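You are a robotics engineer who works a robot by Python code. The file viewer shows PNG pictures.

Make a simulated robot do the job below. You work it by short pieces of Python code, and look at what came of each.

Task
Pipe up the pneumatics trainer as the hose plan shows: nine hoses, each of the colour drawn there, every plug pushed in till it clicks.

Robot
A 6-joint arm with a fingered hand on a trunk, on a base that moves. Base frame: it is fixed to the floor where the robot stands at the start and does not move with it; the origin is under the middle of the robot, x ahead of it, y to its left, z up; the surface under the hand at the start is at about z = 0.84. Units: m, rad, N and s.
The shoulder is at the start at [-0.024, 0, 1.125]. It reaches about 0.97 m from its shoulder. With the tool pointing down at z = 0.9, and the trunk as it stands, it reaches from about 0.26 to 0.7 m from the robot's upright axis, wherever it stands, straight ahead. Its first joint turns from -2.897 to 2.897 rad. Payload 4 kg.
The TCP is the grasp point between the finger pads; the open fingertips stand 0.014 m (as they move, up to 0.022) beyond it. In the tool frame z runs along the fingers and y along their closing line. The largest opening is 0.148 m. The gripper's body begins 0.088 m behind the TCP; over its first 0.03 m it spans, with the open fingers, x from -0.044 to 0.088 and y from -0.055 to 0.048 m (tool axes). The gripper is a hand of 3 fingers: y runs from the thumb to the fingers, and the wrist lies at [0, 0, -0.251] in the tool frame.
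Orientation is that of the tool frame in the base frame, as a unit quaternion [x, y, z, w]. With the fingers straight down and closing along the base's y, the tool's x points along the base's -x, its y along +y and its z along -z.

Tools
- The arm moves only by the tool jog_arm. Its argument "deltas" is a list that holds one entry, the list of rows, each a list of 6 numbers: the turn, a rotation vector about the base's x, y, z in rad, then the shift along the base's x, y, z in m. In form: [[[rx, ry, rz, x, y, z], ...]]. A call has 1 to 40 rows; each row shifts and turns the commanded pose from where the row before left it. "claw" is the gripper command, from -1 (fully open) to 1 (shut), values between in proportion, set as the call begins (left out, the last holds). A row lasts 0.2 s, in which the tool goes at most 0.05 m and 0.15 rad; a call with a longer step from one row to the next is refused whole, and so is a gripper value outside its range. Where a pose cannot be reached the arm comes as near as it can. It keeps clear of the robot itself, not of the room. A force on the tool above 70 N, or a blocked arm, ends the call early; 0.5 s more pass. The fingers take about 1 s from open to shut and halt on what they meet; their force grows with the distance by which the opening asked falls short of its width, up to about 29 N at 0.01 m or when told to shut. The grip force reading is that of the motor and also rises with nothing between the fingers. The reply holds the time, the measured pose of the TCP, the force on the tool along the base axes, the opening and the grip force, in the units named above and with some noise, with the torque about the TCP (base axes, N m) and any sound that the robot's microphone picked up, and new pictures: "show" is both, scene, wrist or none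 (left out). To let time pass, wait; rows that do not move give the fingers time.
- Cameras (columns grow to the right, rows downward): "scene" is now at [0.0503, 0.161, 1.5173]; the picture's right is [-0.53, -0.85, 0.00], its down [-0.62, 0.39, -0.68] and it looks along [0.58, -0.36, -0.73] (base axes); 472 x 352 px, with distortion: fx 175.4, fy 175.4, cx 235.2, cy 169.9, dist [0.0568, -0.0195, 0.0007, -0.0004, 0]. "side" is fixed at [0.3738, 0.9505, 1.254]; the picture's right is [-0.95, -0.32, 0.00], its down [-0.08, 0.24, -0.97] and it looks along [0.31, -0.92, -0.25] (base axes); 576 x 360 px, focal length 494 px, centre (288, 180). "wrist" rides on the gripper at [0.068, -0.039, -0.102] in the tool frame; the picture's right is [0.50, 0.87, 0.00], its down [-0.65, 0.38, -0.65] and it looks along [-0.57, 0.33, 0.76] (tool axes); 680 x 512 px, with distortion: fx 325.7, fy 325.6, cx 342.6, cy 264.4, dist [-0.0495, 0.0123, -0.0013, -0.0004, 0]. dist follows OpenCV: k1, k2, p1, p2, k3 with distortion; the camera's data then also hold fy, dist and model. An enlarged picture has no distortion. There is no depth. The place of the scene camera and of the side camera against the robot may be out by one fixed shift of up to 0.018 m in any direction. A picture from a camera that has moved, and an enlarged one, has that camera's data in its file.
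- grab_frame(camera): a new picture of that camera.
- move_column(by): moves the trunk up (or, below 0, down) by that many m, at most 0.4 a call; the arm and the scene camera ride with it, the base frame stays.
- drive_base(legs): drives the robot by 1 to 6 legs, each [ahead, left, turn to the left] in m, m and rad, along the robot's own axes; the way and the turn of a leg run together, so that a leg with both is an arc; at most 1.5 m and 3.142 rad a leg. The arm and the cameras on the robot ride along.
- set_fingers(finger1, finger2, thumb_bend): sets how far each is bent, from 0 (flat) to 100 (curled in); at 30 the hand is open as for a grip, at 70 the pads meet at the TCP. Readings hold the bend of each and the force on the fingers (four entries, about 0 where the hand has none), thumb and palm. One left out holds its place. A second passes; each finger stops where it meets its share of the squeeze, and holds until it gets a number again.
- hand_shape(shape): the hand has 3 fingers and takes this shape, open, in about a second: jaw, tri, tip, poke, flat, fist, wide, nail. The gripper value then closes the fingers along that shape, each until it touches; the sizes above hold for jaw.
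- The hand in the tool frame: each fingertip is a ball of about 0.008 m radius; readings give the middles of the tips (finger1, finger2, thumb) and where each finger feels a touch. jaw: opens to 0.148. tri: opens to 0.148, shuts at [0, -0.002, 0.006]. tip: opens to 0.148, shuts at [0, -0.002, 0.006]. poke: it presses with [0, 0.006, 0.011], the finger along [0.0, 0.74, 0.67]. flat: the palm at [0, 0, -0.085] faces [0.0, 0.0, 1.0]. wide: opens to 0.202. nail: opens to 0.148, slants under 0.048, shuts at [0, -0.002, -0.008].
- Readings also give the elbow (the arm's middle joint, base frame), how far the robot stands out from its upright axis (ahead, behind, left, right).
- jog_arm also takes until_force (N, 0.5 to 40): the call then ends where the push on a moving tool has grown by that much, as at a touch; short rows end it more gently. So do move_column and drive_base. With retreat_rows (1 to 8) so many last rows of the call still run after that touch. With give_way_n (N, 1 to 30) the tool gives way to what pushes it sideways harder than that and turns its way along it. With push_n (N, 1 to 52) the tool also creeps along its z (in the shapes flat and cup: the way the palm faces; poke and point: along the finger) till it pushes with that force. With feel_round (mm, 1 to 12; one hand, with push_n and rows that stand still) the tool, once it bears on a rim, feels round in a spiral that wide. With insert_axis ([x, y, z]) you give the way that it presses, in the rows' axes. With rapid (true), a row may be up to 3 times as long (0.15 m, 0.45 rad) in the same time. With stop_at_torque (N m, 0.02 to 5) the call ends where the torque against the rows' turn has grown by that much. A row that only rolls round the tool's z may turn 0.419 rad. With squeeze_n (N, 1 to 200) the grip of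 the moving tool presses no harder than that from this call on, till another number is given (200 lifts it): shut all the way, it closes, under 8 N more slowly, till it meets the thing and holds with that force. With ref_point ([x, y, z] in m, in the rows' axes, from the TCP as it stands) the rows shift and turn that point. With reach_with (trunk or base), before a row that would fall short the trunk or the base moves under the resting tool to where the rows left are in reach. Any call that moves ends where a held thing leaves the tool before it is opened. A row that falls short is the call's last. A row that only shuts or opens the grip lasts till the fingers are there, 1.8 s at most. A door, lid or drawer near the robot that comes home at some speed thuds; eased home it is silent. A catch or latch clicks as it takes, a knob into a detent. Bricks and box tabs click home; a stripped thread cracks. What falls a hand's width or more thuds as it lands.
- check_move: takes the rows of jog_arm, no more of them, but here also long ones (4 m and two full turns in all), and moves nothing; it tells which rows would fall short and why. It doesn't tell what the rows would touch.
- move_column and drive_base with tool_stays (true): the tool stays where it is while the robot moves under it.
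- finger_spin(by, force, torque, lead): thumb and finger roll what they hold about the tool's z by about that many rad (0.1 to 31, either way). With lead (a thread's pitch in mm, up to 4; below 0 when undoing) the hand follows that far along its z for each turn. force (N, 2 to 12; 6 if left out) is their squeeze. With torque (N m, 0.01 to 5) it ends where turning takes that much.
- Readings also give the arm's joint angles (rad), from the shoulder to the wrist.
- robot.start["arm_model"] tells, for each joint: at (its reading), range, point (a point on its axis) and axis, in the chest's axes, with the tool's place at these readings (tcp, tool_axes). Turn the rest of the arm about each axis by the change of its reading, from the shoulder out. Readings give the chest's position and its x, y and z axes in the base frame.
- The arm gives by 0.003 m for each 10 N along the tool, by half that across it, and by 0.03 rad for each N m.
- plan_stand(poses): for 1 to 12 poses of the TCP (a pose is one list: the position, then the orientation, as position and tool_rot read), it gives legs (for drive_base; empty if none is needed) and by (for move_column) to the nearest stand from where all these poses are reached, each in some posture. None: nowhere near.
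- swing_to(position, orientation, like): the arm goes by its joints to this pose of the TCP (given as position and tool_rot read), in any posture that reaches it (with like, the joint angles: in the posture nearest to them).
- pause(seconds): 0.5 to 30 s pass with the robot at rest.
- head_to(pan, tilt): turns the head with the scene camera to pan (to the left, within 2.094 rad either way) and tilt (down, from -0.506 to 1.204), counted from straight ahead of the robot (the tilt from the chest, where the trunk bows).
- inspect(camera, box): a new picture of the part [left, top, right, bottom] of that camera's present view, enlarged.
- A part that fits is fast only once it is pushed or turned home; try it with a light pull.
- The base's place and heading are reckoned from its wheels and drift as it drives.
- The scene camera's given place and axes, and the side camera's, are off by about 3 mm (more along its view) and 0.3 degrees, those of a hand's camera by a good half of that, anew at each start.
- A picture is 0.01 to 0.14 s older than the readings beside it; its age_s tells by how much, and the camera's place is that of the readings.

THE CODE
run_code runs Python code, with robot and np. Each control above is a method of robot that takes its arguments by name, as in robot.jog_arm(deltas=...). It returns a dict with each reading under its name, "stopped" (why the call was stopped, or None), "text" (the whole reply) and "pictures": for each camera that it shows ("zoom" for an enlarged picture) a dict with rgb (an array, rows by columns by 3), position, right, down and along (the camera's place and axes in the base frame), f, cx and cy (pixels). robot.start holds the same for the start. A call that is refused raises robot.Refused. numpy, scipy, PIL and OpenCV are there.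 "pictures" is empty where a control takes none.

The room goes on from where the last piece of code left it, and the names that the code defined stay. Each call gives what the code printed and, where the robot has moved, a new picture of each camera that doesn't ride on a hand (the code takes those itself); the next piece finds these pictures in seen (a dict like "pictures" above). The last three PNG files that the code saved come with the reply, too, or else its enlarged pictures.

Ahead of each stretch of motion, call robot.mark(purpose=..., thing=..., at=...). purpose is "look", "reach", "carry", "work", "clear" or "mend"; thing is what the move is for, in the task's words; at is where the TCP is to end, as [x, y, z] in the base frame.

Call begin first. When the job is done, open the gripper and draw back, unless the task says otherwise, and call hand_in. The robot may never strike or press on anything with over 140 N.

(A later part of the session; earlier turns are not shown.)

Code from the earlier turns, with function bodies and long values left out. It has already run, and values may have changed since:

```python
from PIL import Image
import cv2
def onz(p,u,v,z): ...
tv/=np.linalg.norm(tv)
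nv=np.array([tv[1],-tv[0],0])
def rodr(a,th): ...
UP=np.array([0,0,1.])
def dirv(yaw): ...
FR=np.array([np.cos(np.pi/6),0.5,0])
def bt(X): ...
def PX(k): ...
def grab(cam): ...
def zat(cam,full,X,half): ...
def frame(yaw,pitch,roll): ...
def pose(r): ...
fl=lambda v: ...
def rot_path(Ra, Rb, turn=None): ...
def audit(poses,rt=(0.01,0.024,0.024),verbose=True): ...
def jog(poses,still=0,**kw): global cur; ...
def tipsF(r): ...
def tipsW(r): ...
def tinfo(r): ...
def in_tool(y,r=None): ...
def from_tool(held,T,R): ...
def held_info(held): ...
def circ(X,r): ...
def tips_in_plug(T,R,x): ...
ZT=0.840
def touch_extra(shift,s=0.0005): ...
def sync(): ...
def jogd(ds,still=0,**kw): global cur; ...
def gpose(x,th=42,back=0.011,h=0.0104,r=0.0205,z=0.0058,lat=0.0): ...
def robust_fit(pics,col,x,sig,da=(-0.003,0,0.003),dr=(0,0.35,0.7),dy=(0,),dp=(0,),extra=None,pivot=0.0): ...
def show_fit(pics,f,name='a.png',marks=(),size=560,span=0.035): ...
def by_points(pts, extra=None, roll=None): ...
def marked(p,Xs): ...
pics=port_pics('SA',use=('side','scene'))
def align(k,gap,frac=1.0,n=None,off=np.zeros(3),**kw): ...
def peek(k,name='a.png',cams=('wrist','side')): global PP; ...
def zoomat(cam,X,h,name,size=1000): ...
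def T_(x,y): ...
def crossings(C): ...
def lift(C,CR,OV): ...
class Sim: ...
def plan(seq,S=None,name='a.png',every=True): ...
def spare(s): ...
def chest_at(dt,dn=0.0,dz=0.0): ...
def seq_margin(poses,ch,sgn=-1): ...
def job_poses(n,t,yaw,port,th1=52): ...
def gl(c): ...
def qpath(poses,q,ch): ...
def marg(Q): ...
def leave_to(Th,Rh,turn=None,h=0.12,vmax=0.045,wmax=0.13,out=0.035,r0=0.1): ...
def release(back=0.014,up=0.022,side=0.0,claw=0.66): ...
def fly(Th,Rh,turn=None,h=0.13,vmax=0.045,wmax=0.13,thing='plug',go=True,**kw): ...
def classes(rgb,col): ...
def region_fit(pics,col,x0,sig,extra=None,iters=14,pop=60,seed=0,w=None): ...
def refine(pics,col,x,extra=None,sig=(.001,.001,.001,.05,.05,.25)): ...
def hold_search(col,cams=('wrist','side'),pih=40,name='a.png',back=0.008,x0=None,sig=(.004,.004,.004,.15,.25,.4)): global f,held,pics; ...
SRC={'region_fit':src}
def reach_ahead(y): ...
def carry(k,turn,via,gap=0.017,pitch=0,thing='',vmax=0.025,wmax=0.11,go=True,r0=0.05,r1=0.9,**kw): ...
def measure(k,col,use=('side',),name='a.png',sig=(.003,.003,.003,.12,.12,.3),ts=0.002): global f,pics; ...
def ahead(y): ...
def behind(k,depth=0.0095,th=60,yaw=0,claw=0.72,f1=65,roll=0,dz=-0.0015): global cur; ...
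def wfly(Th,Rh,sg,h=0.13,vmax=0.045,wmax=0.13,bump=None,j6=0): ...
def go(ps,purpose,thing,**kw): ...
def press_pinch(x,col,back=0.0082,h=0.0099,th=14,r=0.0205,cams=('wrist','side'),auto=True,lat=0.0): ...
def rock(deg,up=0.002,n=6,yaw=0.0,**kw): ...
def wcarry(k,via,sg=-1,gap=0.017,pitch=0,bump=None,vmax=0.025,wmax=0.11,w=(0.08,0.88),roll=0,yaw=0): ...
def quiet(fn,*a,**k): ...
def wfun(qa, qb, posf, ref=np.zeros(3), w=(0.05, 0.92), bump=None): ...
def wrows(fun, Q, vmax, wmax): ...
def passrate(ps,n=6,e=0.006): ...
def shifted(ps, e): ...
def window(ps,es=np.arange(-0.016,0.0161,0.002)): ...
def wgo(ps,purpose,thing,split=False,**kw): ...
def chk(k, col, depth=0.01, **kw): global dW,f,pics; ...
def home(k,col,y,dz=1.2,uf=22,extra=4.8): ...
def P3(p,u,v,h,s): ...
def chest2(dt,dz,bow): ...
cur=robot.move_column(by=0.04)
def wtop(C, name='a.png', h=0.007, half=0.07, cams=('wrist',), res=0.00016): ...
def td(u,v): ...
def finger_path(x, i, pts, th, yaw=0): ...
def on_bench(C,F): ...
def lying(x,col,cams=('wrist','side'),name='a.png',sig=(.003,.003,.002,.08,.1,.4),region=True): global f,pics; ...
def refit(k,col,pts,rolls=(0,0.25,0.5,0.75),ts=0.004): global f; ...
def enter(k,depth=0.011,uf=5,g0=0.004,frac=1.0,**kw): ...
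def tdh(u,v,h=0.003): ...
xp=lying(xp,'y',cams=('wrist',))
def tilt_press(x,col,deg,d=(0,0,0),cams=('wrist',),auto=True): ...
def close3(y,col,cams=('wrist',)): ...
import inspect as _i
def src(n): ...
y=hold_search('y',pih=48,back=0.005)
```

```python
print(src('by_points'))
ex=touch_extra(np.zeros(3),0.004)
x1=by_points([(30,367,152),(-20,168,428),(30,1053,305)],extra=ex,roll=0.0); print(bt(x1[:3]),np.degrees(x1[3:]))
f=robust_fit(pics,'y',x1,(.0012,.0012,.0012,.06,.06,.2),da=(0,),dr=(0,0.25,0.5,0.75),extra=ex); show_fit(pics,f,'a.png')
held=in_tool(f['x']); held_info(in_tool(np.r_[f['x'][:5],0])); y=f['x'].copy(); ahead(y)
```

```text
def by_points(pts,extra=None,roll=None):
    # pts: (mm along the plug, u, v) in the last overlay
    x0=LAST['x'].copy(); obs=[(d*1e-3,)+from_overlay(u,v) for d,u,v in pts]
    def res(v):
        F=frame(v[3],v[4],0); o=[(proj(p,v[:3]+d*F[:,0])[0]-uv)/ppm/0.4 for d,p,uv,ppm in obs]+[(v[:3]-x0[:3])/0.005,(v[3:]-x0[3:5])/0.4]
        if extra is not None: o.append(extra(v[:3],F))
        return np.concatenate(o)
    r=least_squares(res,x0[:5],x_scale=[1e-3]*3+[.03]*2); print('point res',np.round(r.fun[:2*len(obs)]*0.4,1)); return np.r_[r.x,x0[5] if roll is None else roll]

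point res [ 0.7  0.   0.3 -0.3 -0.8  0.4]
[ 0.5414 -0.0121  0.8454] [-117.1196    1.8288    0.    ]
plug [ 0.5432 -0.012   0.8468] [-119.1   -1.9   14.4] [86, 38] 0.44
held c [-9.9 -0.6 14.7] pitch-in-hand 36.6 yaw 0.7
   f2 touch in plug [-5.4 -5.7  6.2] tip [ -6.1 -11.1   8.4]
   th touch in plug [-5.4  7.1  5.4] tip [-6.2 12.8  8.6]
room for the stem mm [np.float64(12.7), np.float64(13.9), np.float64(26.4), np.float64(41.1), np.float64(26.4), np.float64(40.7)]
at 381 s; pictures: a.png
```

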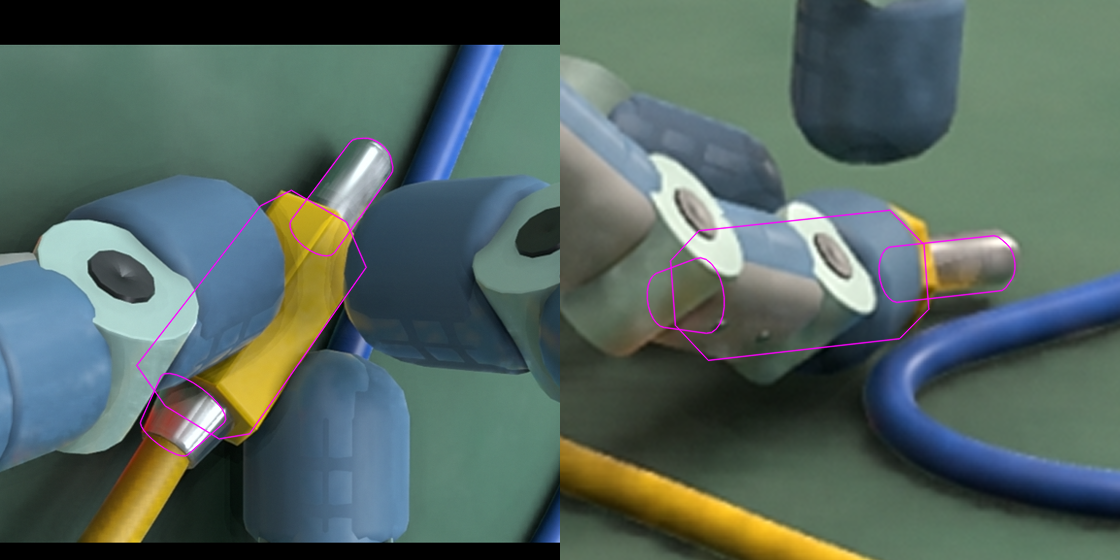

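```python
print(cur['text'])
print([k for k,v in SRC.items() if 'nail' in v or 'hand_shape' in v])
import linecache
ks=[k for k in linecache.cache if 'site-packages' not in k and 'lib/python' not in k]
print(len(ks),ks[:5],ks[-5:])
p=zoomat('side',y[:3],22,'b.png'); 
wtop(y[:3],'c.png',half=0.08)
```

```text
clock: 380.9
position: [0.5067, -0.1992, 0.8631]
tool_rot: [-0.511, 0.741, -0.039, -0.433]
wrist_force: [-0.4, 0.8, 0.3]
moment: [0.02, -0.03, -0.03]
finger_gap: 0.0152
gripper_force: 3.0
shape: jaw
bend: [69.0, 68.0, 66.0]
finger forces: [0.0, 1.5, 0.0, 0.0, 1.6, 0.1]
fingertips: [[0.0109, 0.0061, 0.0037], [-0.0116, 0.0068, 0.0049], [0.0002, -0.0139, 0.0045]]
touch: [-, [-0.0101, 0.0015, 0.0067], [-0.0044, -0.01, 0.0071]]
joint angles: [0.22, 0.932, 0.0, 1.836, -0.756, 1.094, -2.367]
elbow: [0.5205, -0.0408, 1.3389]
joints allow a turn about the tool's z of: [5.236, -0.524]
trunk travel left (down, up): [-0.315, 0.002]
robot x, y, heading: [0.2011, 0.0318, -0.001]
stands out: [0.524, 0.26, 0.36, 0.267]
chest position: [0.1651, 0.0313, 1.1694]
chest axes: [[0.9974, 0.0006, -0.0715], [-0.0006, 1.0, 0.0], [0.0715, 0.0, 0.9974]]
head pan, tilt: [-0.56, 0.817]
[]
270 ['code0', 'code1', 'code2', 'code3', 'code4'] ['code265', 'code266', 'code267', 'code268', 'code269']
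at 381 s; pictures: b.png, c.png
```

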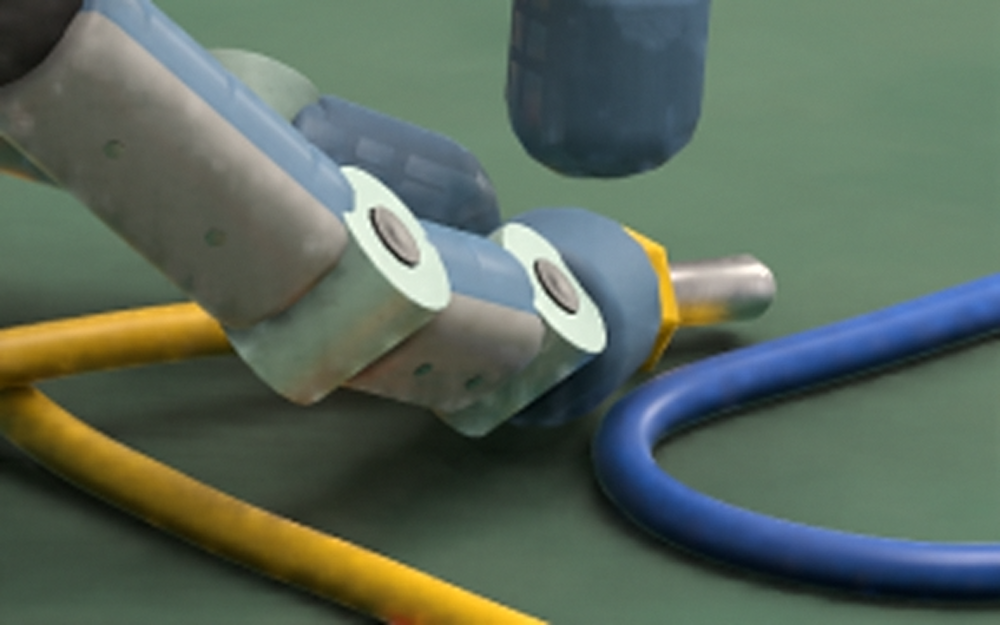

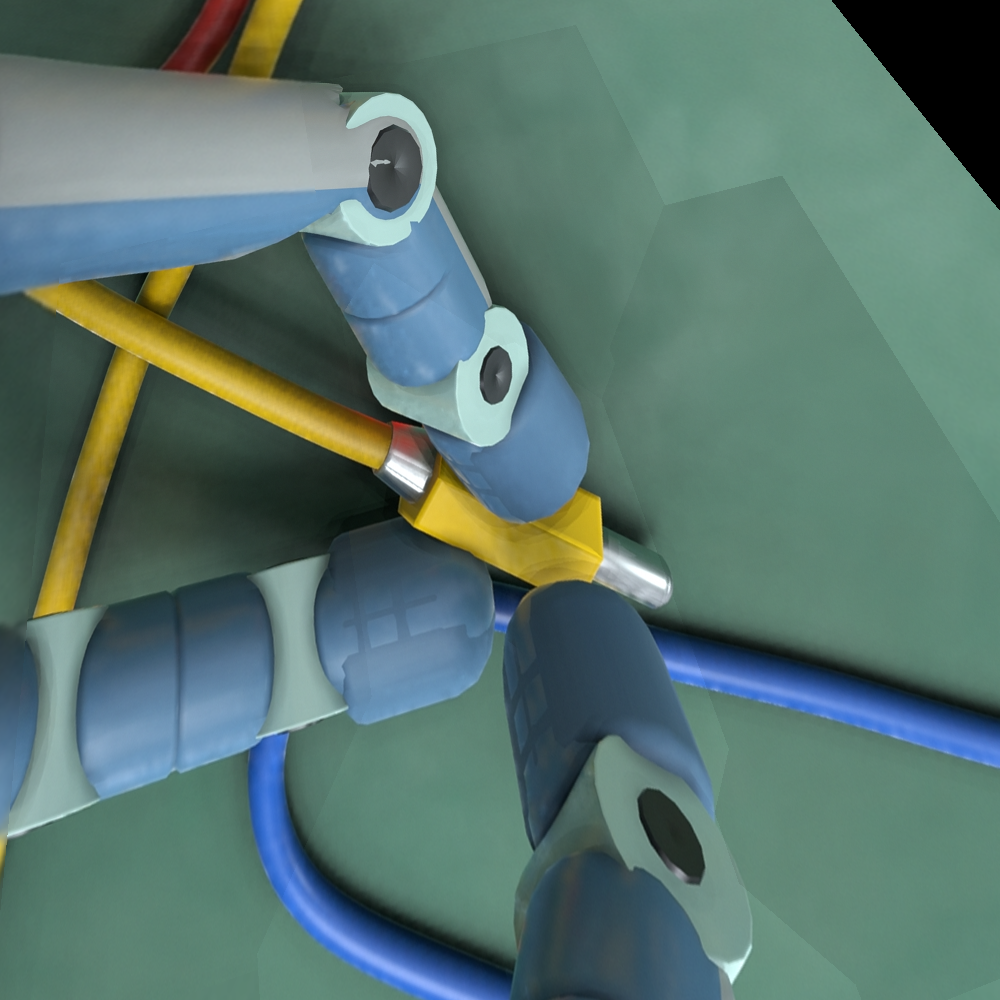

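```python
def inplug(X,x): return (frame(x[3],0,0).T@(X-np.r_[x[:2],ZT])*1e3).round(1)
for uv in [(505,605),(660,645),(900,715),(268,760),(300,870)]: print('wrist',inplug(tdh(*uv),y))
s=p['rgb'].shape[1]/1000
for uv in [(990,295),(800,350),(700,380),(640,412),(622,455),(680,520),(800,560)]: print('side',inplug(onz(p,uv[0]*s,uv[1]*s,ZT+0.003),y))
print('tips',[inplug(t,y).tolist() for t in tipsW(cur)])
im=marked(p,list(tipsW(cur))+[y[:3]+0.03*frame(*y[3:])[:,0]]); Image.fromarray(cv2.resize(im,(1000,int(im.shape[0]/s)),interpolation=cv2.INTER_CUBIC)).save('a.png')
```

```text
wrist [ 11.3 -17.3   3. ]
wrist [ 36.9 -10.5   3. ]
wrist [77.3 -1.3  3. ]
wrist [-10.5 -58.8   3. ]
wrist [  3.  -72.1   3. ]
side [58. -3.  3.]
side [ 28.9 -10.2   3. ]
side [ 13.6 -14.2   3. ]
side [  2.2 -20.3   3. ]
side [ -6.9 -30.6   3. ]
side [-12.1 -49.2   3. ]
side [ -7.4 -63.4   3. ]
tips [[5.3, 0.6, 31.2], [-5.8, -11.1, 15.4], [-5.9, 12.8, 15.7]]
at 381 s; pictures: a.png
```

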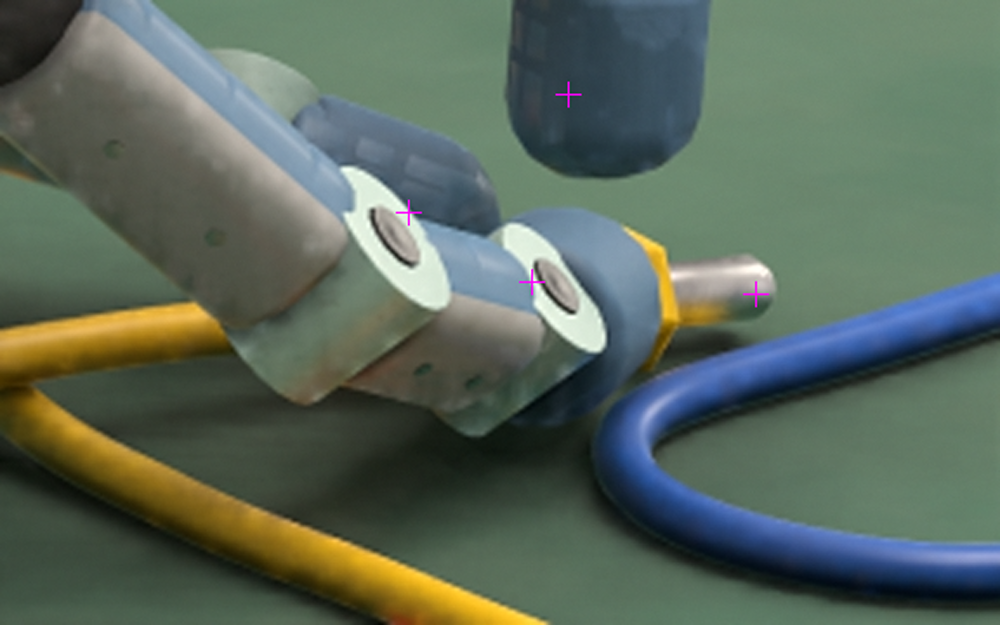

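```python
xp=y.copy(); xp[2]=ZT+0.007; xp[4]=0
T2,R2=gpose(xp,th=27,back=0.0092,h=0.0108); Ta,Ra=pose(cur); rp=rot_path(Ra,R2)
Pa=Ta+Ra@(-0.5*0.0205*FR+[0,0,0.0058]); Pb=T2+R2@(-0.5*0.0205*FR+[0,0,0.0058])
ps=[]
for s in (0.1,0.35,0.6,0.82,1):
    R=rp(s); ps.append((Pa+(Pb-Pa)*s-R@(-0.5*0.0205*FR+[0,0,0.0058]),R))
audit(ps); print(inplug(Pa,xp),inplug(Pb,xp))
go(ps,'mend','yellow hose plug',claw=0.66); tinfo(cur)
xp=lying(xp,'y',cams=('wrist',))
```

```text
audit {'n': 5.0, 'err': 0.0, 'lim': 0.448, 'j5': 0.642, 'dq': 0.114, 'box': 0.122, 'table': -0.001} q_end [ 0.38  0.72  2.06 -0.68  0.64 -2.55]
[-7.2  0.7 12.1] [-9.2 -0.  10.8]
t 382.7 stopped None TCP [ 0.5437 -0.0103  0.8608] F [-1.6 -0.3  0.8] q [ 0.37  0.73  2.06 -0.69  0.64 -2.54]
  bend [64.0, 64.0, 63.0] ff [0.0, 0.0, 0.1, 0.0, 1.0, 0.1] gf 0.1 tips [[0.0151, 0.0103, 0.0055], [-0.0171, 0.0103, 0.0054], [-0.0003, -0.0192, 0.0049]]
  >> touch: [-, -, [-0.0046, -0.0208, 0.0142]]
  >> joints allow a turn about the tool's z of: [5.411, -0.349]
  miss mm [-0.8 -0.7  0.2] mrad [-5.  -1.8  1.7]
  touch th [-14.4  15.7  14.2] h 0.8
plug [ 0.5445 -0.0125  0.8488] [-119.3   -7.2    3.4] [107] 0.23
[[17.5, -1.6, 14.6], [-7.3, -17.8, 1.9], [-7.8, 16.2, 2.4]] [23.4 10.7 11.2]
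at 383 s; pictures: scene, side, a.png
```

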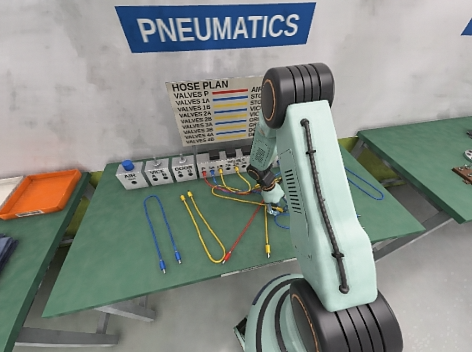

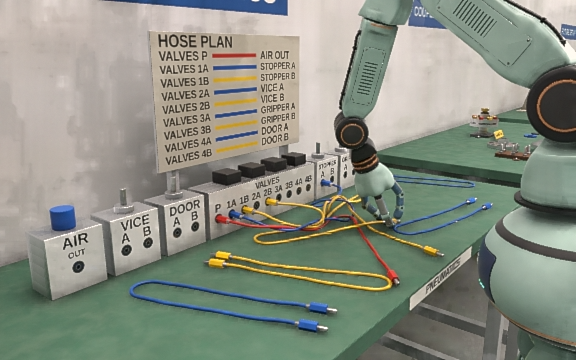

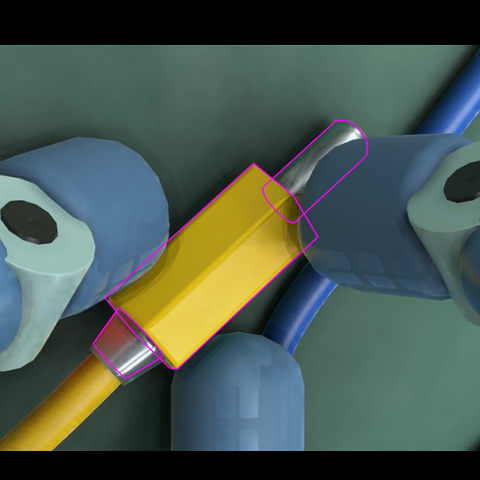

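```python
y=tilt_press(xp,'y',12.5,d=(-0.6,1.0,-0.2),auto=False)
```

```text
t 383.8 stopped None TCP [ 0.5426 -0.0122  0.8582] F [-1.1  0.   3.9] q [ 0.49  0.66  2.15 -0.53  0.41 -2.78]
  bend [63.0, 63.0, 63.0] ff [2.2, 0.0, 0.1, 0.1, 1.6, 0.0] gf 0.1 tips [[0.0184, 0.01, 0.0051], [-0.0185, 0.0098, 0.0059], [0.0001, -0.0214, 0.006]]
  >> touch: [[0.0168, 0.0085, 0.013], -, [-0.0045, -0.0216, 0.0152]]
  >> joints allow a turn about the tool's z of: [5.76, -0.175]
  miss mm [-2.5  0.6 -0. ] mrad [-0.2 -3.8  0.6]
  touch f1 [18.8  1.  13. ] h 10.9
  touch th [-14.7  16.5  15.2] h 0.6
plug [ 0.5437 -0.0129  0.85  ] [-119.1  -11.8    2.4] [113] 0.23
[[21.6, 0.9, 9.1], [-9.3, -17.3, 0.2], [-8.7, 19.0, 0.6]] [19.1 10.1 10.5]
NOT CLOSED
at 384 s; pictures: scene, side, a.png
```

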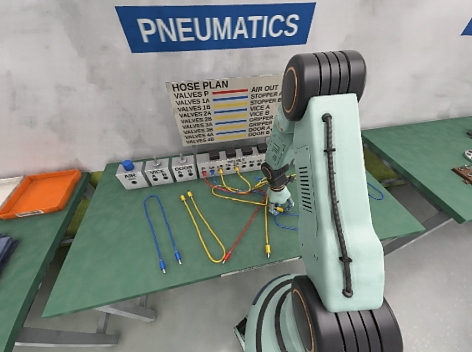

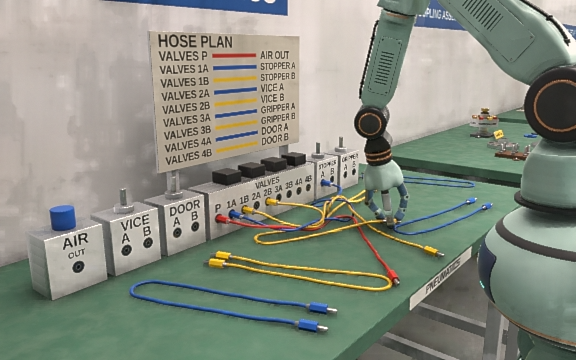

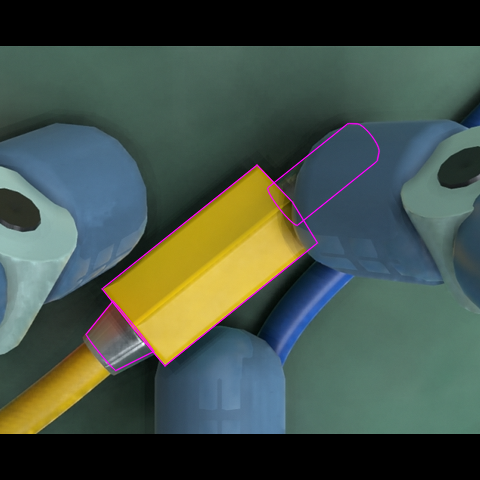

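```python
def close_low(y,col,sink=1.6,deg=2.0,lat=0.0,bk=0.5,cams=('wrist',)):
    Ta,Ra=pose(cur); a=dirv(y[3]); l=np.cross(UP,a); P=tipsW(cur)[1:].mean(0); D=(-bk*a+lat*l-sink*UP)*1e-3
    jog([(P+rodr(l,-np.radians(deg*s))@(Ta-P)+D*s,rodr(l,-np.radians(deg*s))@Ra) for s in (0.35,1)],still=2,claw=0.9,squeeze_n=3); tinfo(cur); sync()
    y=lying(y,col,cams=cams,region=False); F=frame(y[3],y[4],0); print('tips in the pitched plug',[(F.T@(t-y[:3])*1e3).round(1).tolist() for t in tipsW(cur)]); return y
y=close_low(y,'y',lat=-0.6)
```

```text
t 384.7 stopped None TCP [ 0.5443 -0.0119  0.8576] F [ 0.7 -0.3  3.5] q [ 0.47  0.67  2.13 -0.56  0.44 -2.73]
  bend [63.0, 66.0, 65.0] ff [3.3, 2.8, 0.0, 0.1, 3.7, 0.0] gf 2.1 tips [[0.0184, 0.01, 0.0051], [-0.0132, 0.009, 0.0051], [0.0, -0.0163, 0.0052]]
  >> mean force: [0.06, -0.42, 4.6]
  >> touch: [[0.0149, 0.0091, 0.0126], [-0.011, 0.003, 0.0052], [-0.003, -0.0112, 0.0082]]
  >> joints allow a turn about the tool's z of: [5.76, -0.175]
  miss mm [0.4 0.2 0.1] mrad [2.3 1.5 0.6]
  touch f1 [17.5 -0.4 12.6] h 10.4
  touch f2 [-8.  -8.1  5.2] h 10.3
  touch th [-8.2  8.2  8.2] h 7.5
plug [ 0.5446 -0.0118  0.8502] [-119.1  -11.7    2.7] [92] 0.27
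[[20.5, 0.8, 9.2], [-6.2, -14.1, 1.2], [-7.4, 14.4, 1.0]] [19.3 11.4 11.2]
tips in the pitched plug [[18.3, 0.8, 13.1], [-6.3, -14.1, -0.0], [-7.4, 14.4, -0.5]]
at 385 s; pictures: scene, side, a.png
```

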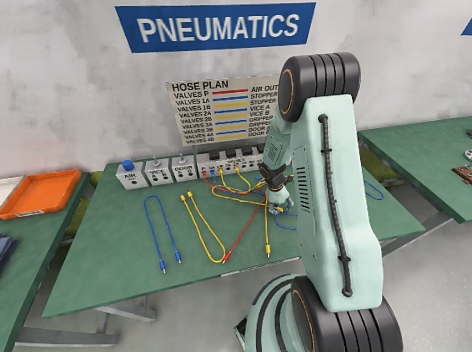

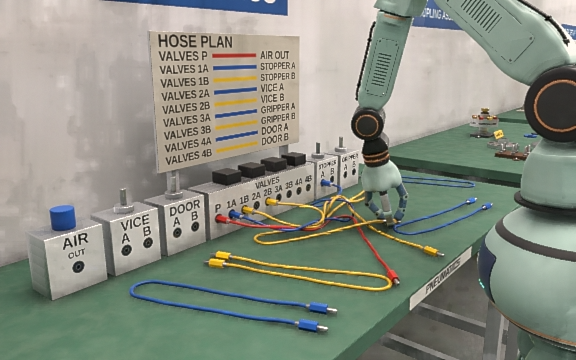

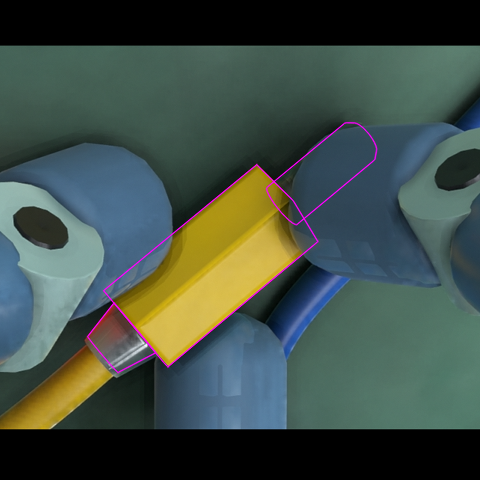

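```python
robot.mark(purpose='carry',thing='yellow hose plug for VICE B',at=fl(PX('VB')-0.05*nv))
rock(36,up=0.0008)
x0=y.copy(); x0[4]=-0.05; x0[2]=tipsW(cur)[1:,2].mean()-0.001
y=hold_search('y',x0=x0,cams=('wrist',),sig=(.002,.002,.002,.08,.15,.4)); ahead(y)
```

```text
audit {'n': 6.0, 'err': 0.0, 'lim': 0.388, 'j5': 0.553, 'dq': 0.117, 'box': 0.116, 'table': -0.002} q_end [ 0.21  0.94  1.83 -0.77  1.1  -2.37]
t 386.4 stopped None TCP [ 0.5471 -0.006   0.8592] F [-0.3  0.5 -0.6] q [ 0.21  0.95  1.82 -0.76  1.1  -2.37]
  bend [66.0, 66.0, 65.0] ff [0.0, 2.0, 0.0, 0.1, 2.1, 0.0] gf 2.7 tips [[0.0148, 0.0088, 0.0038], [-0.0135, 0.0079, 0.0051], [0.0, -0.0163, 0.0052]]
  >> touch: [-, [-0.0085, 0.0044, 0.0036], [-0.0021, -0.0091, 0.0047]]
  >> joints allow a turn about the tool's z of: [5.236, -0.524]
  miss mm [-0.8  0.4 -2. ] mrad [-0.5  4.1 -8.3]
  touch f2 [-5.2 -8.1  3.6] h 12.9
  touch th [-6.4  6.8  4.7] h 11.3
[[17.2, -0.2, 3.8], [-7.7, -13.6, 5.1], [-8.1, 14.1, 5.2]] h [30.4  9.9  9.5]
region [ 0.5427 -0.0123  0.8503] [-119.1   -1.7   -8.6] 354
plug [ 0.5433 -0.0121  0.8508] [-119.2   -2.    -8.7] [101] 0.44
held c [-2.5 -0.3 10.5] pitch-in-hand 35.7 yaw 0.0
   f2 touch in plug [-7.1 -7.8  1.8] tip [ -7.4 -13.3  -1.2]
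   th touch in plug [-6.9  7.1  0.2] tip [-7.6 14.4 -1.6]
room for the stem mm [np.float64(11.2), np.float64(12.8), np.float64(27.7), np.float64(42.4), np.float64(27.8), np.float64(42.5)]
at 386 s; pictures: scene, side, a.png
```

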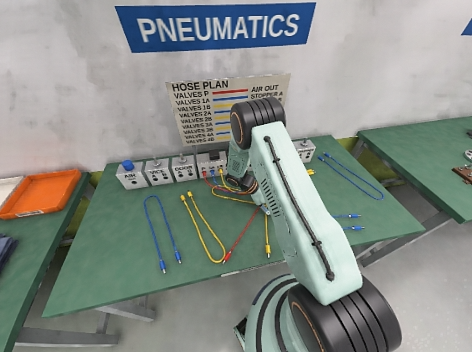

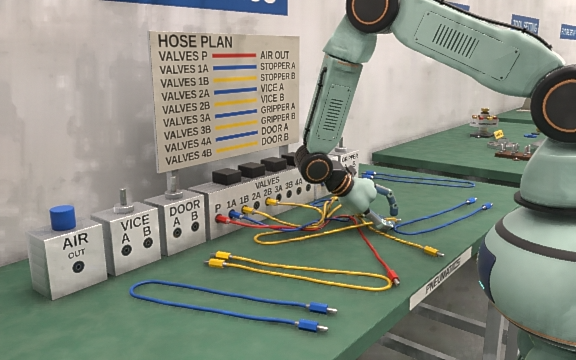

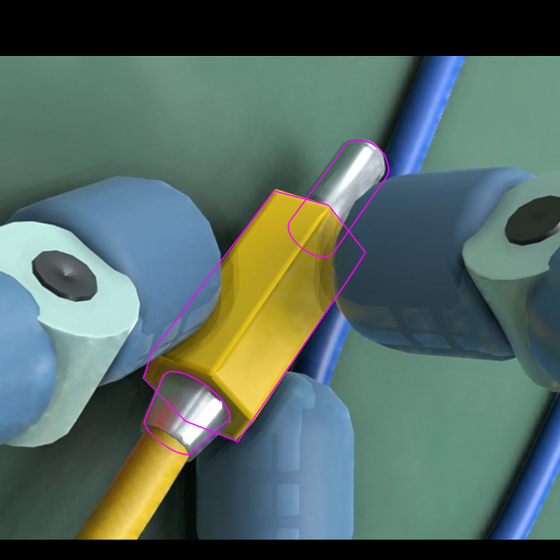

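```python
jogd([(0,0,2),(0,0,4),(0,0,6)],squeeze_n=8); print(tipsF(cur).round(1).tolist())
x0=from_tool(held,*pose(cur))
y=hold_search('y',x0=x0,cams=('wrist',),sig=(.002,.002,.002,.08,.15,.4)); ahead(y)
via=[(0.52,-0.02,0.95),(0.42,0.16,0.97),(0.44,0.42,0.98),(0.64,0.52,0.97)]
ps=wcarry('VB',via,vmax=0.032,wmax=0.135,w=(0.04,0.92),bump=(0.3,0.3,0))
```

```text
t 387.4 stopped None TCP [ 0.5463 -0.0062  0.8701] F [-0.3  0.5  0. ] q [ 0.21  0.92  1.84 -0.76  1.12 -2.38]
  bend [66.0, 66.0, 66.0] ff [0.1, 2.9, 0.0, 0.0, 3.1, 0.0] gf 3.8 tips [[0.0143, 0.0097, 0.0041], [-0.0129, 0.0081, 0.0052], [0.0002, -0.0154, 0.0067]]
  >> touch: [-, [-0.0088, 0.0045, 0.0038], [-0.0018, -0.0104, 0.0047]]
  >> joints allow a turn about the tool's z of: [5.236, -0.524]
  touch f2 [-5.4 -8.3  3.8] h 23.5
  touch th [-6.8  8.1  4.7] h 21.9
  moved [-0.7  1.4 11.1]
[[17.2, -1.3, 4.1], [-7.1, -13.5, 5.2], [-7.5, 13.4, 6.7]]
region [ 0.542  -0.0108  0.8623] [-119.9    4.2   -5.6] 339
plug [ 0.5425 -0.0108  0.8626] [-120.3    3.6   -3.3] [101] 0.31
held c [-1.8 -0.4 10.1] pitch-in-hand 41.3 yaw -1.1
   f2 touch in plug [-6.9 -8.   1.4] tip [ -6.9 -13.2  -0.8]
   th touch in plug [-7.5  8.4 -0.2] tip [-6.6 13.7 -2. ]
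room for the stem mm [np.float64(8.7), np.float64(8.9), np.float64(27.2), np.float64(41.4), np.float64(27.1), np.float64(42.1)]
q [ 0.21  0.92  1.84 -0.76  1.11 -2.37] -> [-0.41  0.95  1.57  1.34 -0.58  0.29] margin [0.37 3.  ] rows 39 clear [0.029 0.033]
   [ 0.538 -0.01   0.876] [-120.    3.   -3.]
   [0.518 0.015 0.91 ] [-135.   -5.    4.]
   [0.501 0.058 0.93 ] [-153.  -15.    8.]
   [0.489 0.111 0.944] [-171.  -23.    9.]
   [0.485 0.17  0.954] [168. -30.   5.]
   [0.489 0.232 0.96 ] [145. -32.   0.]
   [0.504 0.294 0.962] [122. -32.  -5.]
   [0.529 0.352 0.96 ] [100. -30.  -8.]
   [0.564 0.403 0.955] [ 79. -26.  -9.]
   [0.605 0.443 0.945] [ 60. -22.  -8.]
   [0.647 0.47  0.933] [ 39. -16. -15.]
   [0.694 0.487 0.916] [ 21.  -9. -10.]
   [0.738 0.491 0.896] [ 3. -2. -5.]
at 387 s; pictures: scene, side, a.png
```

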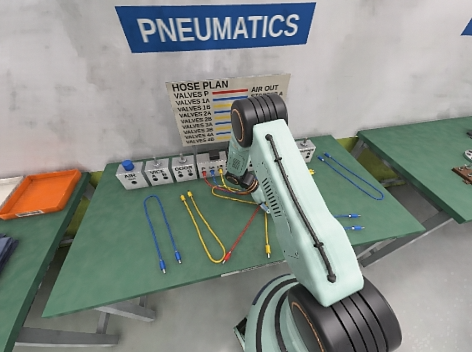

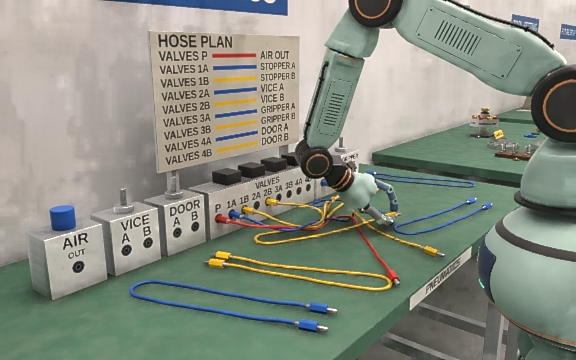

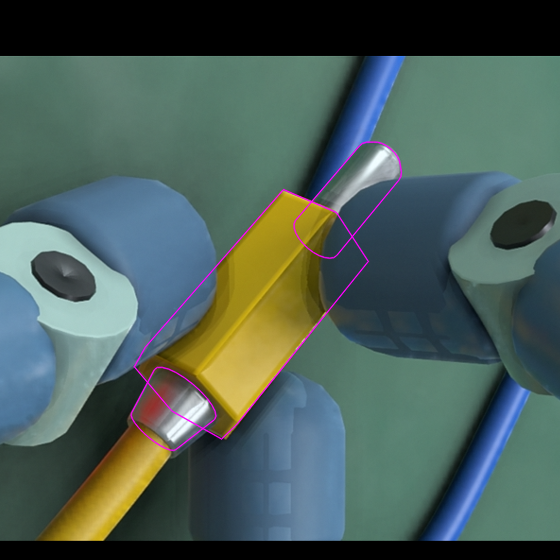

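```python
ok=wgo(ps,'carry','yellow hose plug to VICE B'); tinfo(cur); print(ok,cur['stopped'],tipsF(cur).round(1).tolist())
if ok and not cur['stopped']: measure('VB','y',ts=0.004)
```

```text
.....###########.......
t 395.6 stopped None TCP [0.7533 0.4898 0.8926] F [0.  0.  0.3] q [-0.41  0.95  1.57  1.34 -0.57  0.28]
  bend [67.0, 67.0, 65.0] ff [0.4, 5.0, 0.0, 0.0, 5.1, 0.0] gf 3.5 tips [[0.0148, 0.0077, 0.0042], [-0.0129, 0.0081, 0.0052], [-0.0002, -0.0152, 0.0043]]
  >> touch: [[0.0115, 0.0075, 0.012], [-0.0089, 0.0029, 0.0032], [-0.002, -0.0093, 0.005]]
  >> joints allow a turn about the tool's z of: [2.618, -3.316]
  miss mm [ 0.3 -0.3 -0.3] mrad [-1.8  5.8  2.1]
  touch f1 [13.7 -0.7 12. ] h 55.3
  touch f2 [-6.3 -7.   3.2] h 46.2
  touch th [-6.4  7.1  5. ] h 44.9
True None [[16.7, 0.7, 4.2], [-7.1, -13.5, 5.2], [-7.8, 13.1, 4.3]]
  wrist reg [ 1.5 -0.9 -0.4] [('VA', np.float64(11.19), 72), ('VB', np.float64(11.16), 72)]
   side reg [-0.  -0.   0.1] 2
region [0.7605 0.4887 0.8886] [  5.7   3.1 -26. ] 367
plug [0.7603 0.4884 0.8873] [ 6.2  0.6 -9.7] [89, 41] 0.34
  TIP vs port mm [-16.3   1.8   2.6]
held c [ 0.2 -0.   8.2] pitch-in-hand 42.1 yaw 4.9
   f1 touch in plug [11.8 -2.9  7.1] tip [ 8.1 -2.4 14.7]
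   f2 touch in plug [-8.6 -5.9 -2.5] tip [ -8.2 -12.   -5.5]
   th touch in plug [-6.1  8.  -1.5] tip [-7.1 14.1 -1. ]
at 396 s; pictures: scene, side, a.png
```

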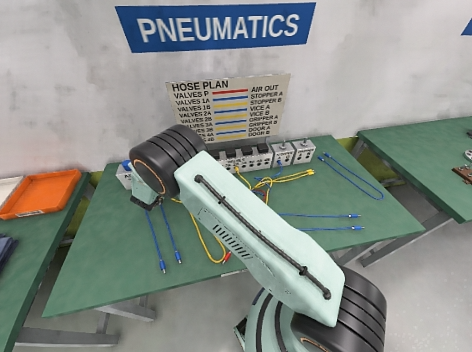

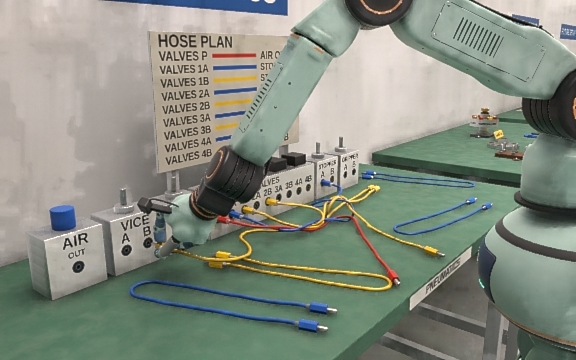

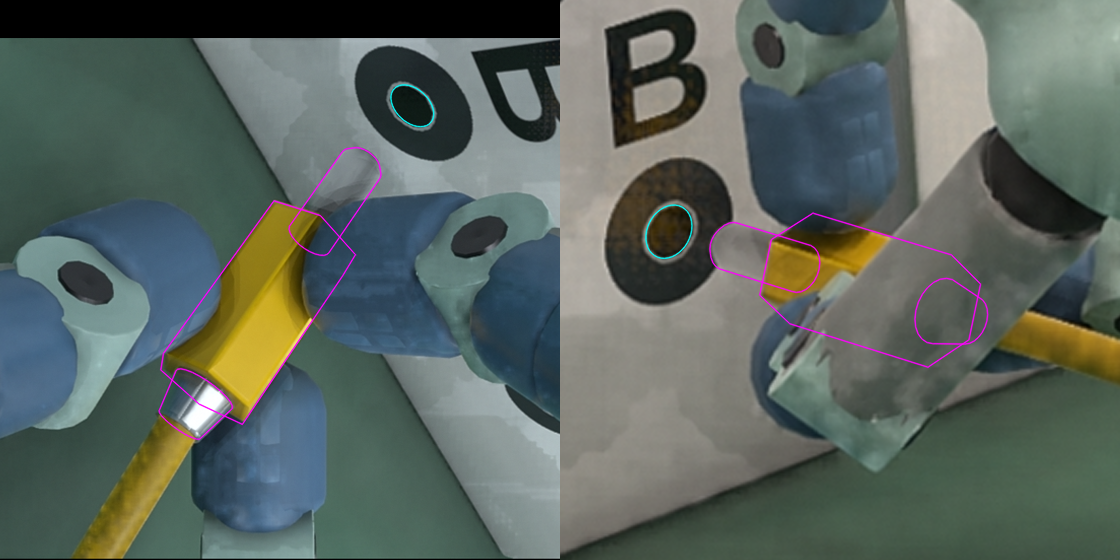

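```python
robot.mark(purpose='carry',thing='yellow hose plug to VICE B',at=fl(PX('VB')-0.045*nv))
align('VB',0.011); measure('VB','y',ts=0.004); ahead(from_tool(held,*pose(cur)))
```

```text
audit {'n': 2.0, 'err': 0.0, 'lim': 1.037, 'j5': 0.603, 'dq': 0.102, 'box': 0.025, 'table': 0.027} q_end [-0.43  0.99  1.48  1.55 -0.63  0.16]
t 396.9 stopped None TCP [0.7582 0.4896 0.8922] F [-0.2 -0.2 -0.7] q [-0.43  0.99  1.48  1.53 -0.64  0.18]
  bend [67.0, 66.0, 65.0] ff [0.3, 3.4, 0.0, 0.1, 3.2, 0.0] gf 3.7 tips [[0.0148, 0.0077, 0.0042], [-0.0129, 0.0081, 0.0052], [-0.0002, -0.0152, 0.0043]]
  >> touch: [-, [-0.0087, 0.0029, 0.0042], [-0.0021, -0.0103, 0.0046]]
  >> joints allow a turn about the tool's z of: [2.793, -3.142]
  miss mm [ 0.4 -1.7  1.5] mrad [ 1.1 -9.9 -2.3]
  wrist reg [ 1.  -1.1 -1.7] [('VA', np.float64(11.14), 72), ('VB', np.float64(11.11), 72)]
   side reg [-0.  -0.   0.1] 2
region [0.7665 0.49   0.8864] [ -1.   -0.  -24.4] 261
plug [0.7668 0.4894 0.885 ] [  2.7   2.3 -12.6] [93, 39] 0.39
  TIP vs port mm [-9.7  1.   1.3]
held c [0.1 0.2 9.4] pitch-in-hand 43.8 yaw 7.6
   f2 touch in plug [-8.9 -5.6 -2.1] tip [ -9.7 -11.7  -4.9]
   th touch in plug [-7.2  8.9  0.1] tip [-7.3 14.1  0.9]
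room for the stem mm [np.float64(8.1), np.float64(8.3), np.float64(30.5), np.float64(46.3), np.float64(27.2), np.float64(39.6)]
at 397 s; pictures: scene, side, a.png
```

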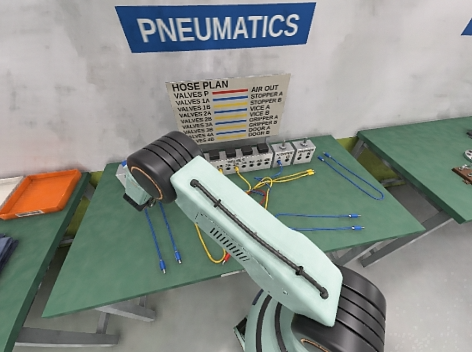

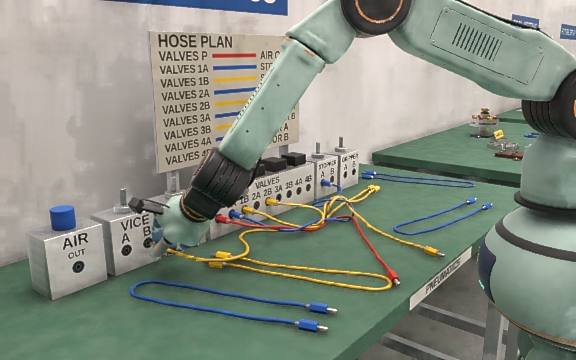

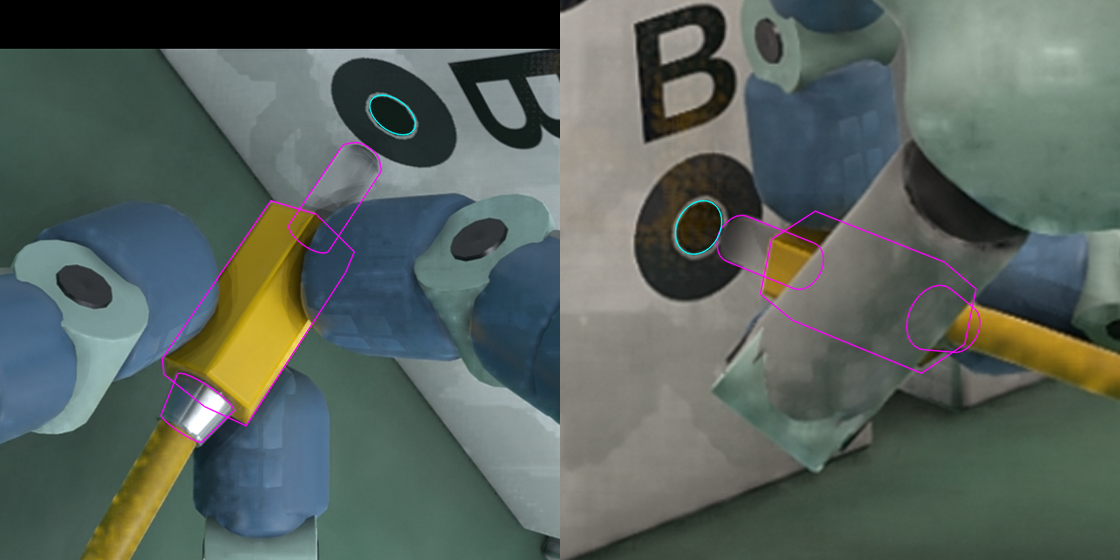

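```python
enter('VB',depth=0.011,uf=5.5,frac=0.3); peek('VB')
```

```text
audit {'n': 10.0, 'err': 0.0, 'lim': 1.045, 'j5': 0.625, 'dq': 0.034, 'box': 0.003, 'table': 0.029} q_end [-0.41  1.01  1.4   1.61 -0.62  0.07]
t 399.4 stopped None TCP [0.779  0.4911 0.8918] F [-2.7 -1.8  0.2] q [-0.4   1.02  1.4   1.62 -0.62  0.06]
  bend [67.0, 67.0, 66.0] ff [3.6, 5.3, 0.1, 0.0, 5.2, 0.0] gf 8.4 tips [[0.0139, 0.008, 0.0027], [-0.0128, 0.006, 0.0053], [-0.0005, -0.0141, 0.0051]]
  >> touch: [[0.0081, 0.006, 0.0097], [-0.0091, 0.0018, 0.0031], [-0.0004, -0.0091, 0.003]]
  >> joints allow a turn about the tool's z of: [2.967, -2.967]
  miss mm [-0.5  0.4 -0.4] mrad [ 4.3  5.2 -2. ]
  touch f1 [10.  -1.1  9.7] h 52.5
  touch f2 [-7.  -6.1  3.1] h 44.4
  touch th [-4.9  7.7  3. ] h 46.1
tip depth by held [11.1  0.3 -0.6] [[16.0, 0.0, 2.7], [-8.1, -11.6, 5.3], [-7.5, 12.0, 5.1]]
at 399 s; pictures: scene, side, a.png
```

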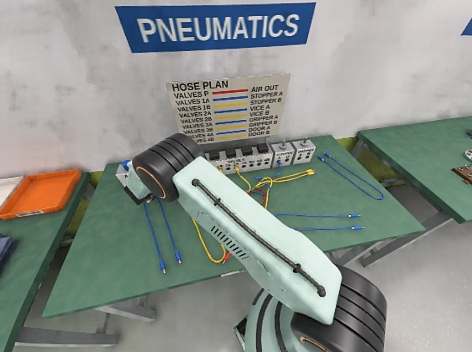

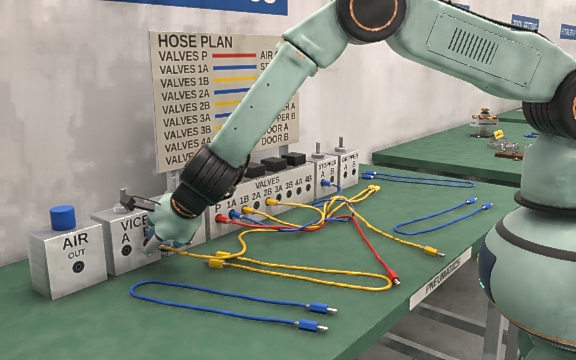

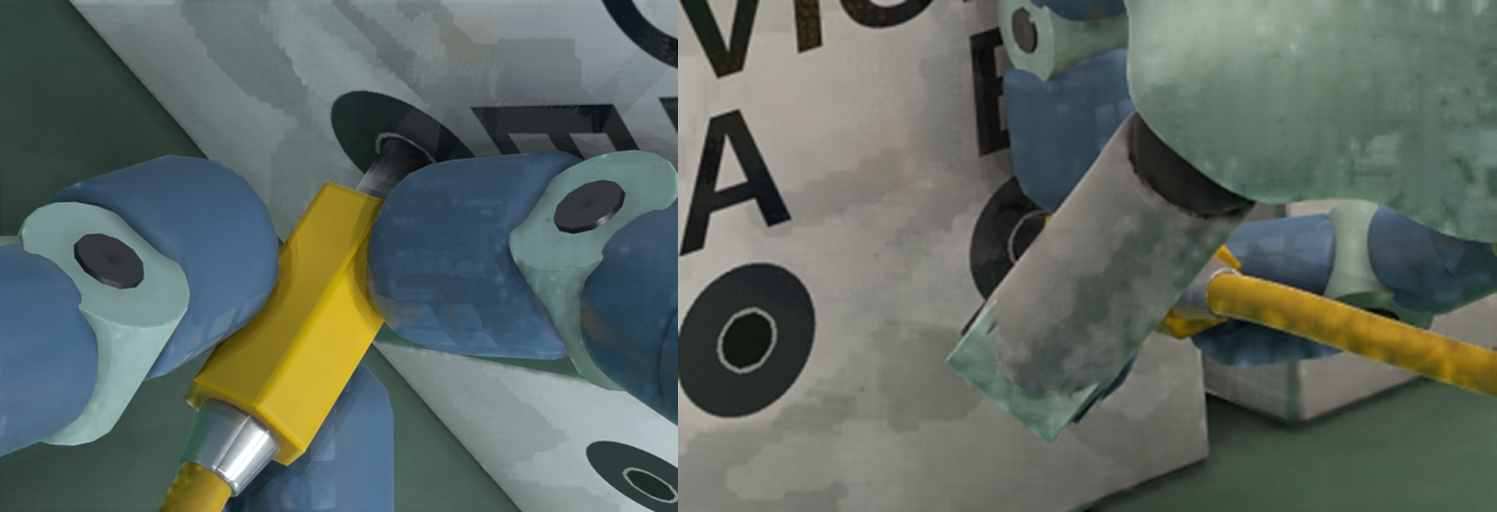

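```python
y=chk('VB','y',depth=0.007)
```

```text
depth wrist 5.5 side 7.1 tips in plug [[10.5, -0.3, 15.3], [-5.1, -10.2, -4.3], [-2.2, 13.2, -3.6]] tilt [ 0.6 -2.3]
at 399 s; pictures: a.png
```

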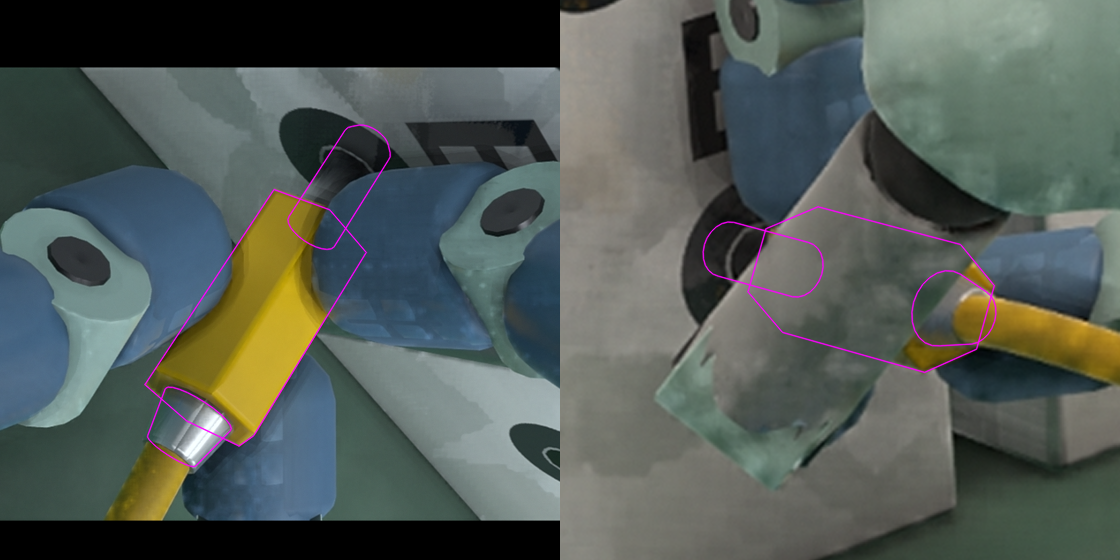

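```python
def chk2(k,col,depth=0.008,roll=None):
    # hand camera only; the plug's axis passes through the port's mouth (as registered by dW)
    global f
    sync(); X=PX(k)-dW; p=zat('wrist',grab('wrist'),np.array([X-0.045*nv,X+0.005*nv]),70)
    def ex(C,F):
        a=F[:,0]; s=((X-C)@nv)/(a@nv); d=C+s*a-X; return np.r_[d@tv/0.0005,d[2]/0.0005]
    x0=np.r_[X-(0.030-depth)*nv,0,0,0.0 if roll is None else roll]
    x1,s_=region_fit([p],col,x0,np.array([.003,.001,.001,.04,.04,.4]),extra=ex,iters=10,pop=40); f=robust_fit([p],col,x1,(.002,.001,.001,.04,.04,.3),da=(0,),dr=(0,0.35,0.7),extra=ex); y=f['x'].copy()
    show_fit([p],f,'a.png',marks=[circ(X,0.004)],span=0.04)
    print('depth',round(((y[:3]+0.03*frame(*y[3:])[:,0]-X)@nv)*1e3,1),'tips in plug',tips_in_plug(*pose(cur),np.r_[y[:5],0]).round(1).tolist(),'tilt',np.degrees(y[3:5]).round(1)); return y
y=chk2('VB','y',0.006); ahead(y)
```

```text
plug [0.7817 0.4903 0.8873] [ 0.7 -2.2 -3. ] [103] 0.36
depth 6.2 tips in plug [[10.8, -1.0, 14.4], [-4.8, -10.8, -5.2], [-1.9, 12.5, -4.5]] tilt [ 0.7 -2.2]
room for the stem mm [np.float64(5.9), np.float64(6.1), np.float64(25.3), np.float64(41.1), np.float64(21.7), np.float64(34.8)]
at 399 s; pictures: a.png
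```

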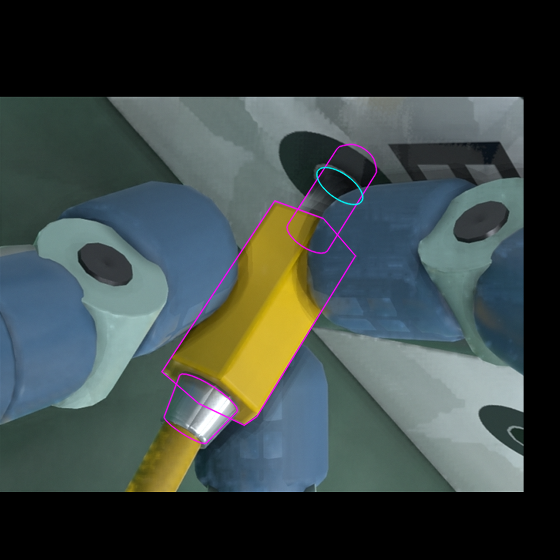

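```python
held=in_tool(y)
behind('VB',slip=0.0,th=59,claw=0.70); y=chk('VB','y',depth=0.006)
```

```text
audit {'n': 5.0, 'err': 0.0, 'lim': 0.966, 'j5': 0.617, 'dq': 0.185, 'box': 0.004, 'table': 0.028} q_end [-0.45  1.01  1.6   1.13 -0.78  0.53]
t 400.9 stopped None TCP [0.7523 0.4909 0.8924] F [ 0.6 -0.4 -0.7] q [-0.45  1.01  1.6   1.13 -0.79  0.53]
  bend [66.0, 65.0, 65.0] ff [0.0, 0.1, 0.1, 0.0, 0.4, 0.0] gf 0.0 tips [[0.0146, 0.0085, 0.0049], [-0.0163, 0.0075, 0.0048], [0.0004, -0.0177, 0.0064]]
  >> joints allow a turn about the tool's z of: [2.443, -3.491]
  miss mm [-1.2  0.5 -0.6] mrad [-5.9 -1.9  1.9]
t 402.5 stopped None TCP [0.7527 0.4895 0.8901] F [-2.8 -0.3  0.4] q [-0.45  1.01  1.6   1.13 -0.78  0.53]
  bend [66.0, 65.0, 70.0] ff [0.0, 0.0, 0.1, 0.0, 1.4, 0.0] gf 0.4 tips [[0.0146, 0.0085, 0.0049], [-0.0136, 0.0084, 0.0074], [-0.0002, -0.0077, 0.0066]]
  >> mean force: [-0.17, 0.13, -0.26]
  >> touch: [-, -, [0.003, -0.0057, 0.0121]]
  touch th [-0.3  6.4 12.1] h 43.7
depth wrist 4.6 side 10.9 tips in plug [[-17.3, -3.9, 23.0], [-29.4, -16.6, 0.8], [-25.7, 3.7, 4.1]] tilt [ 7.2 -2.7]
at 403 s; pictures: scene, side, a.png
```

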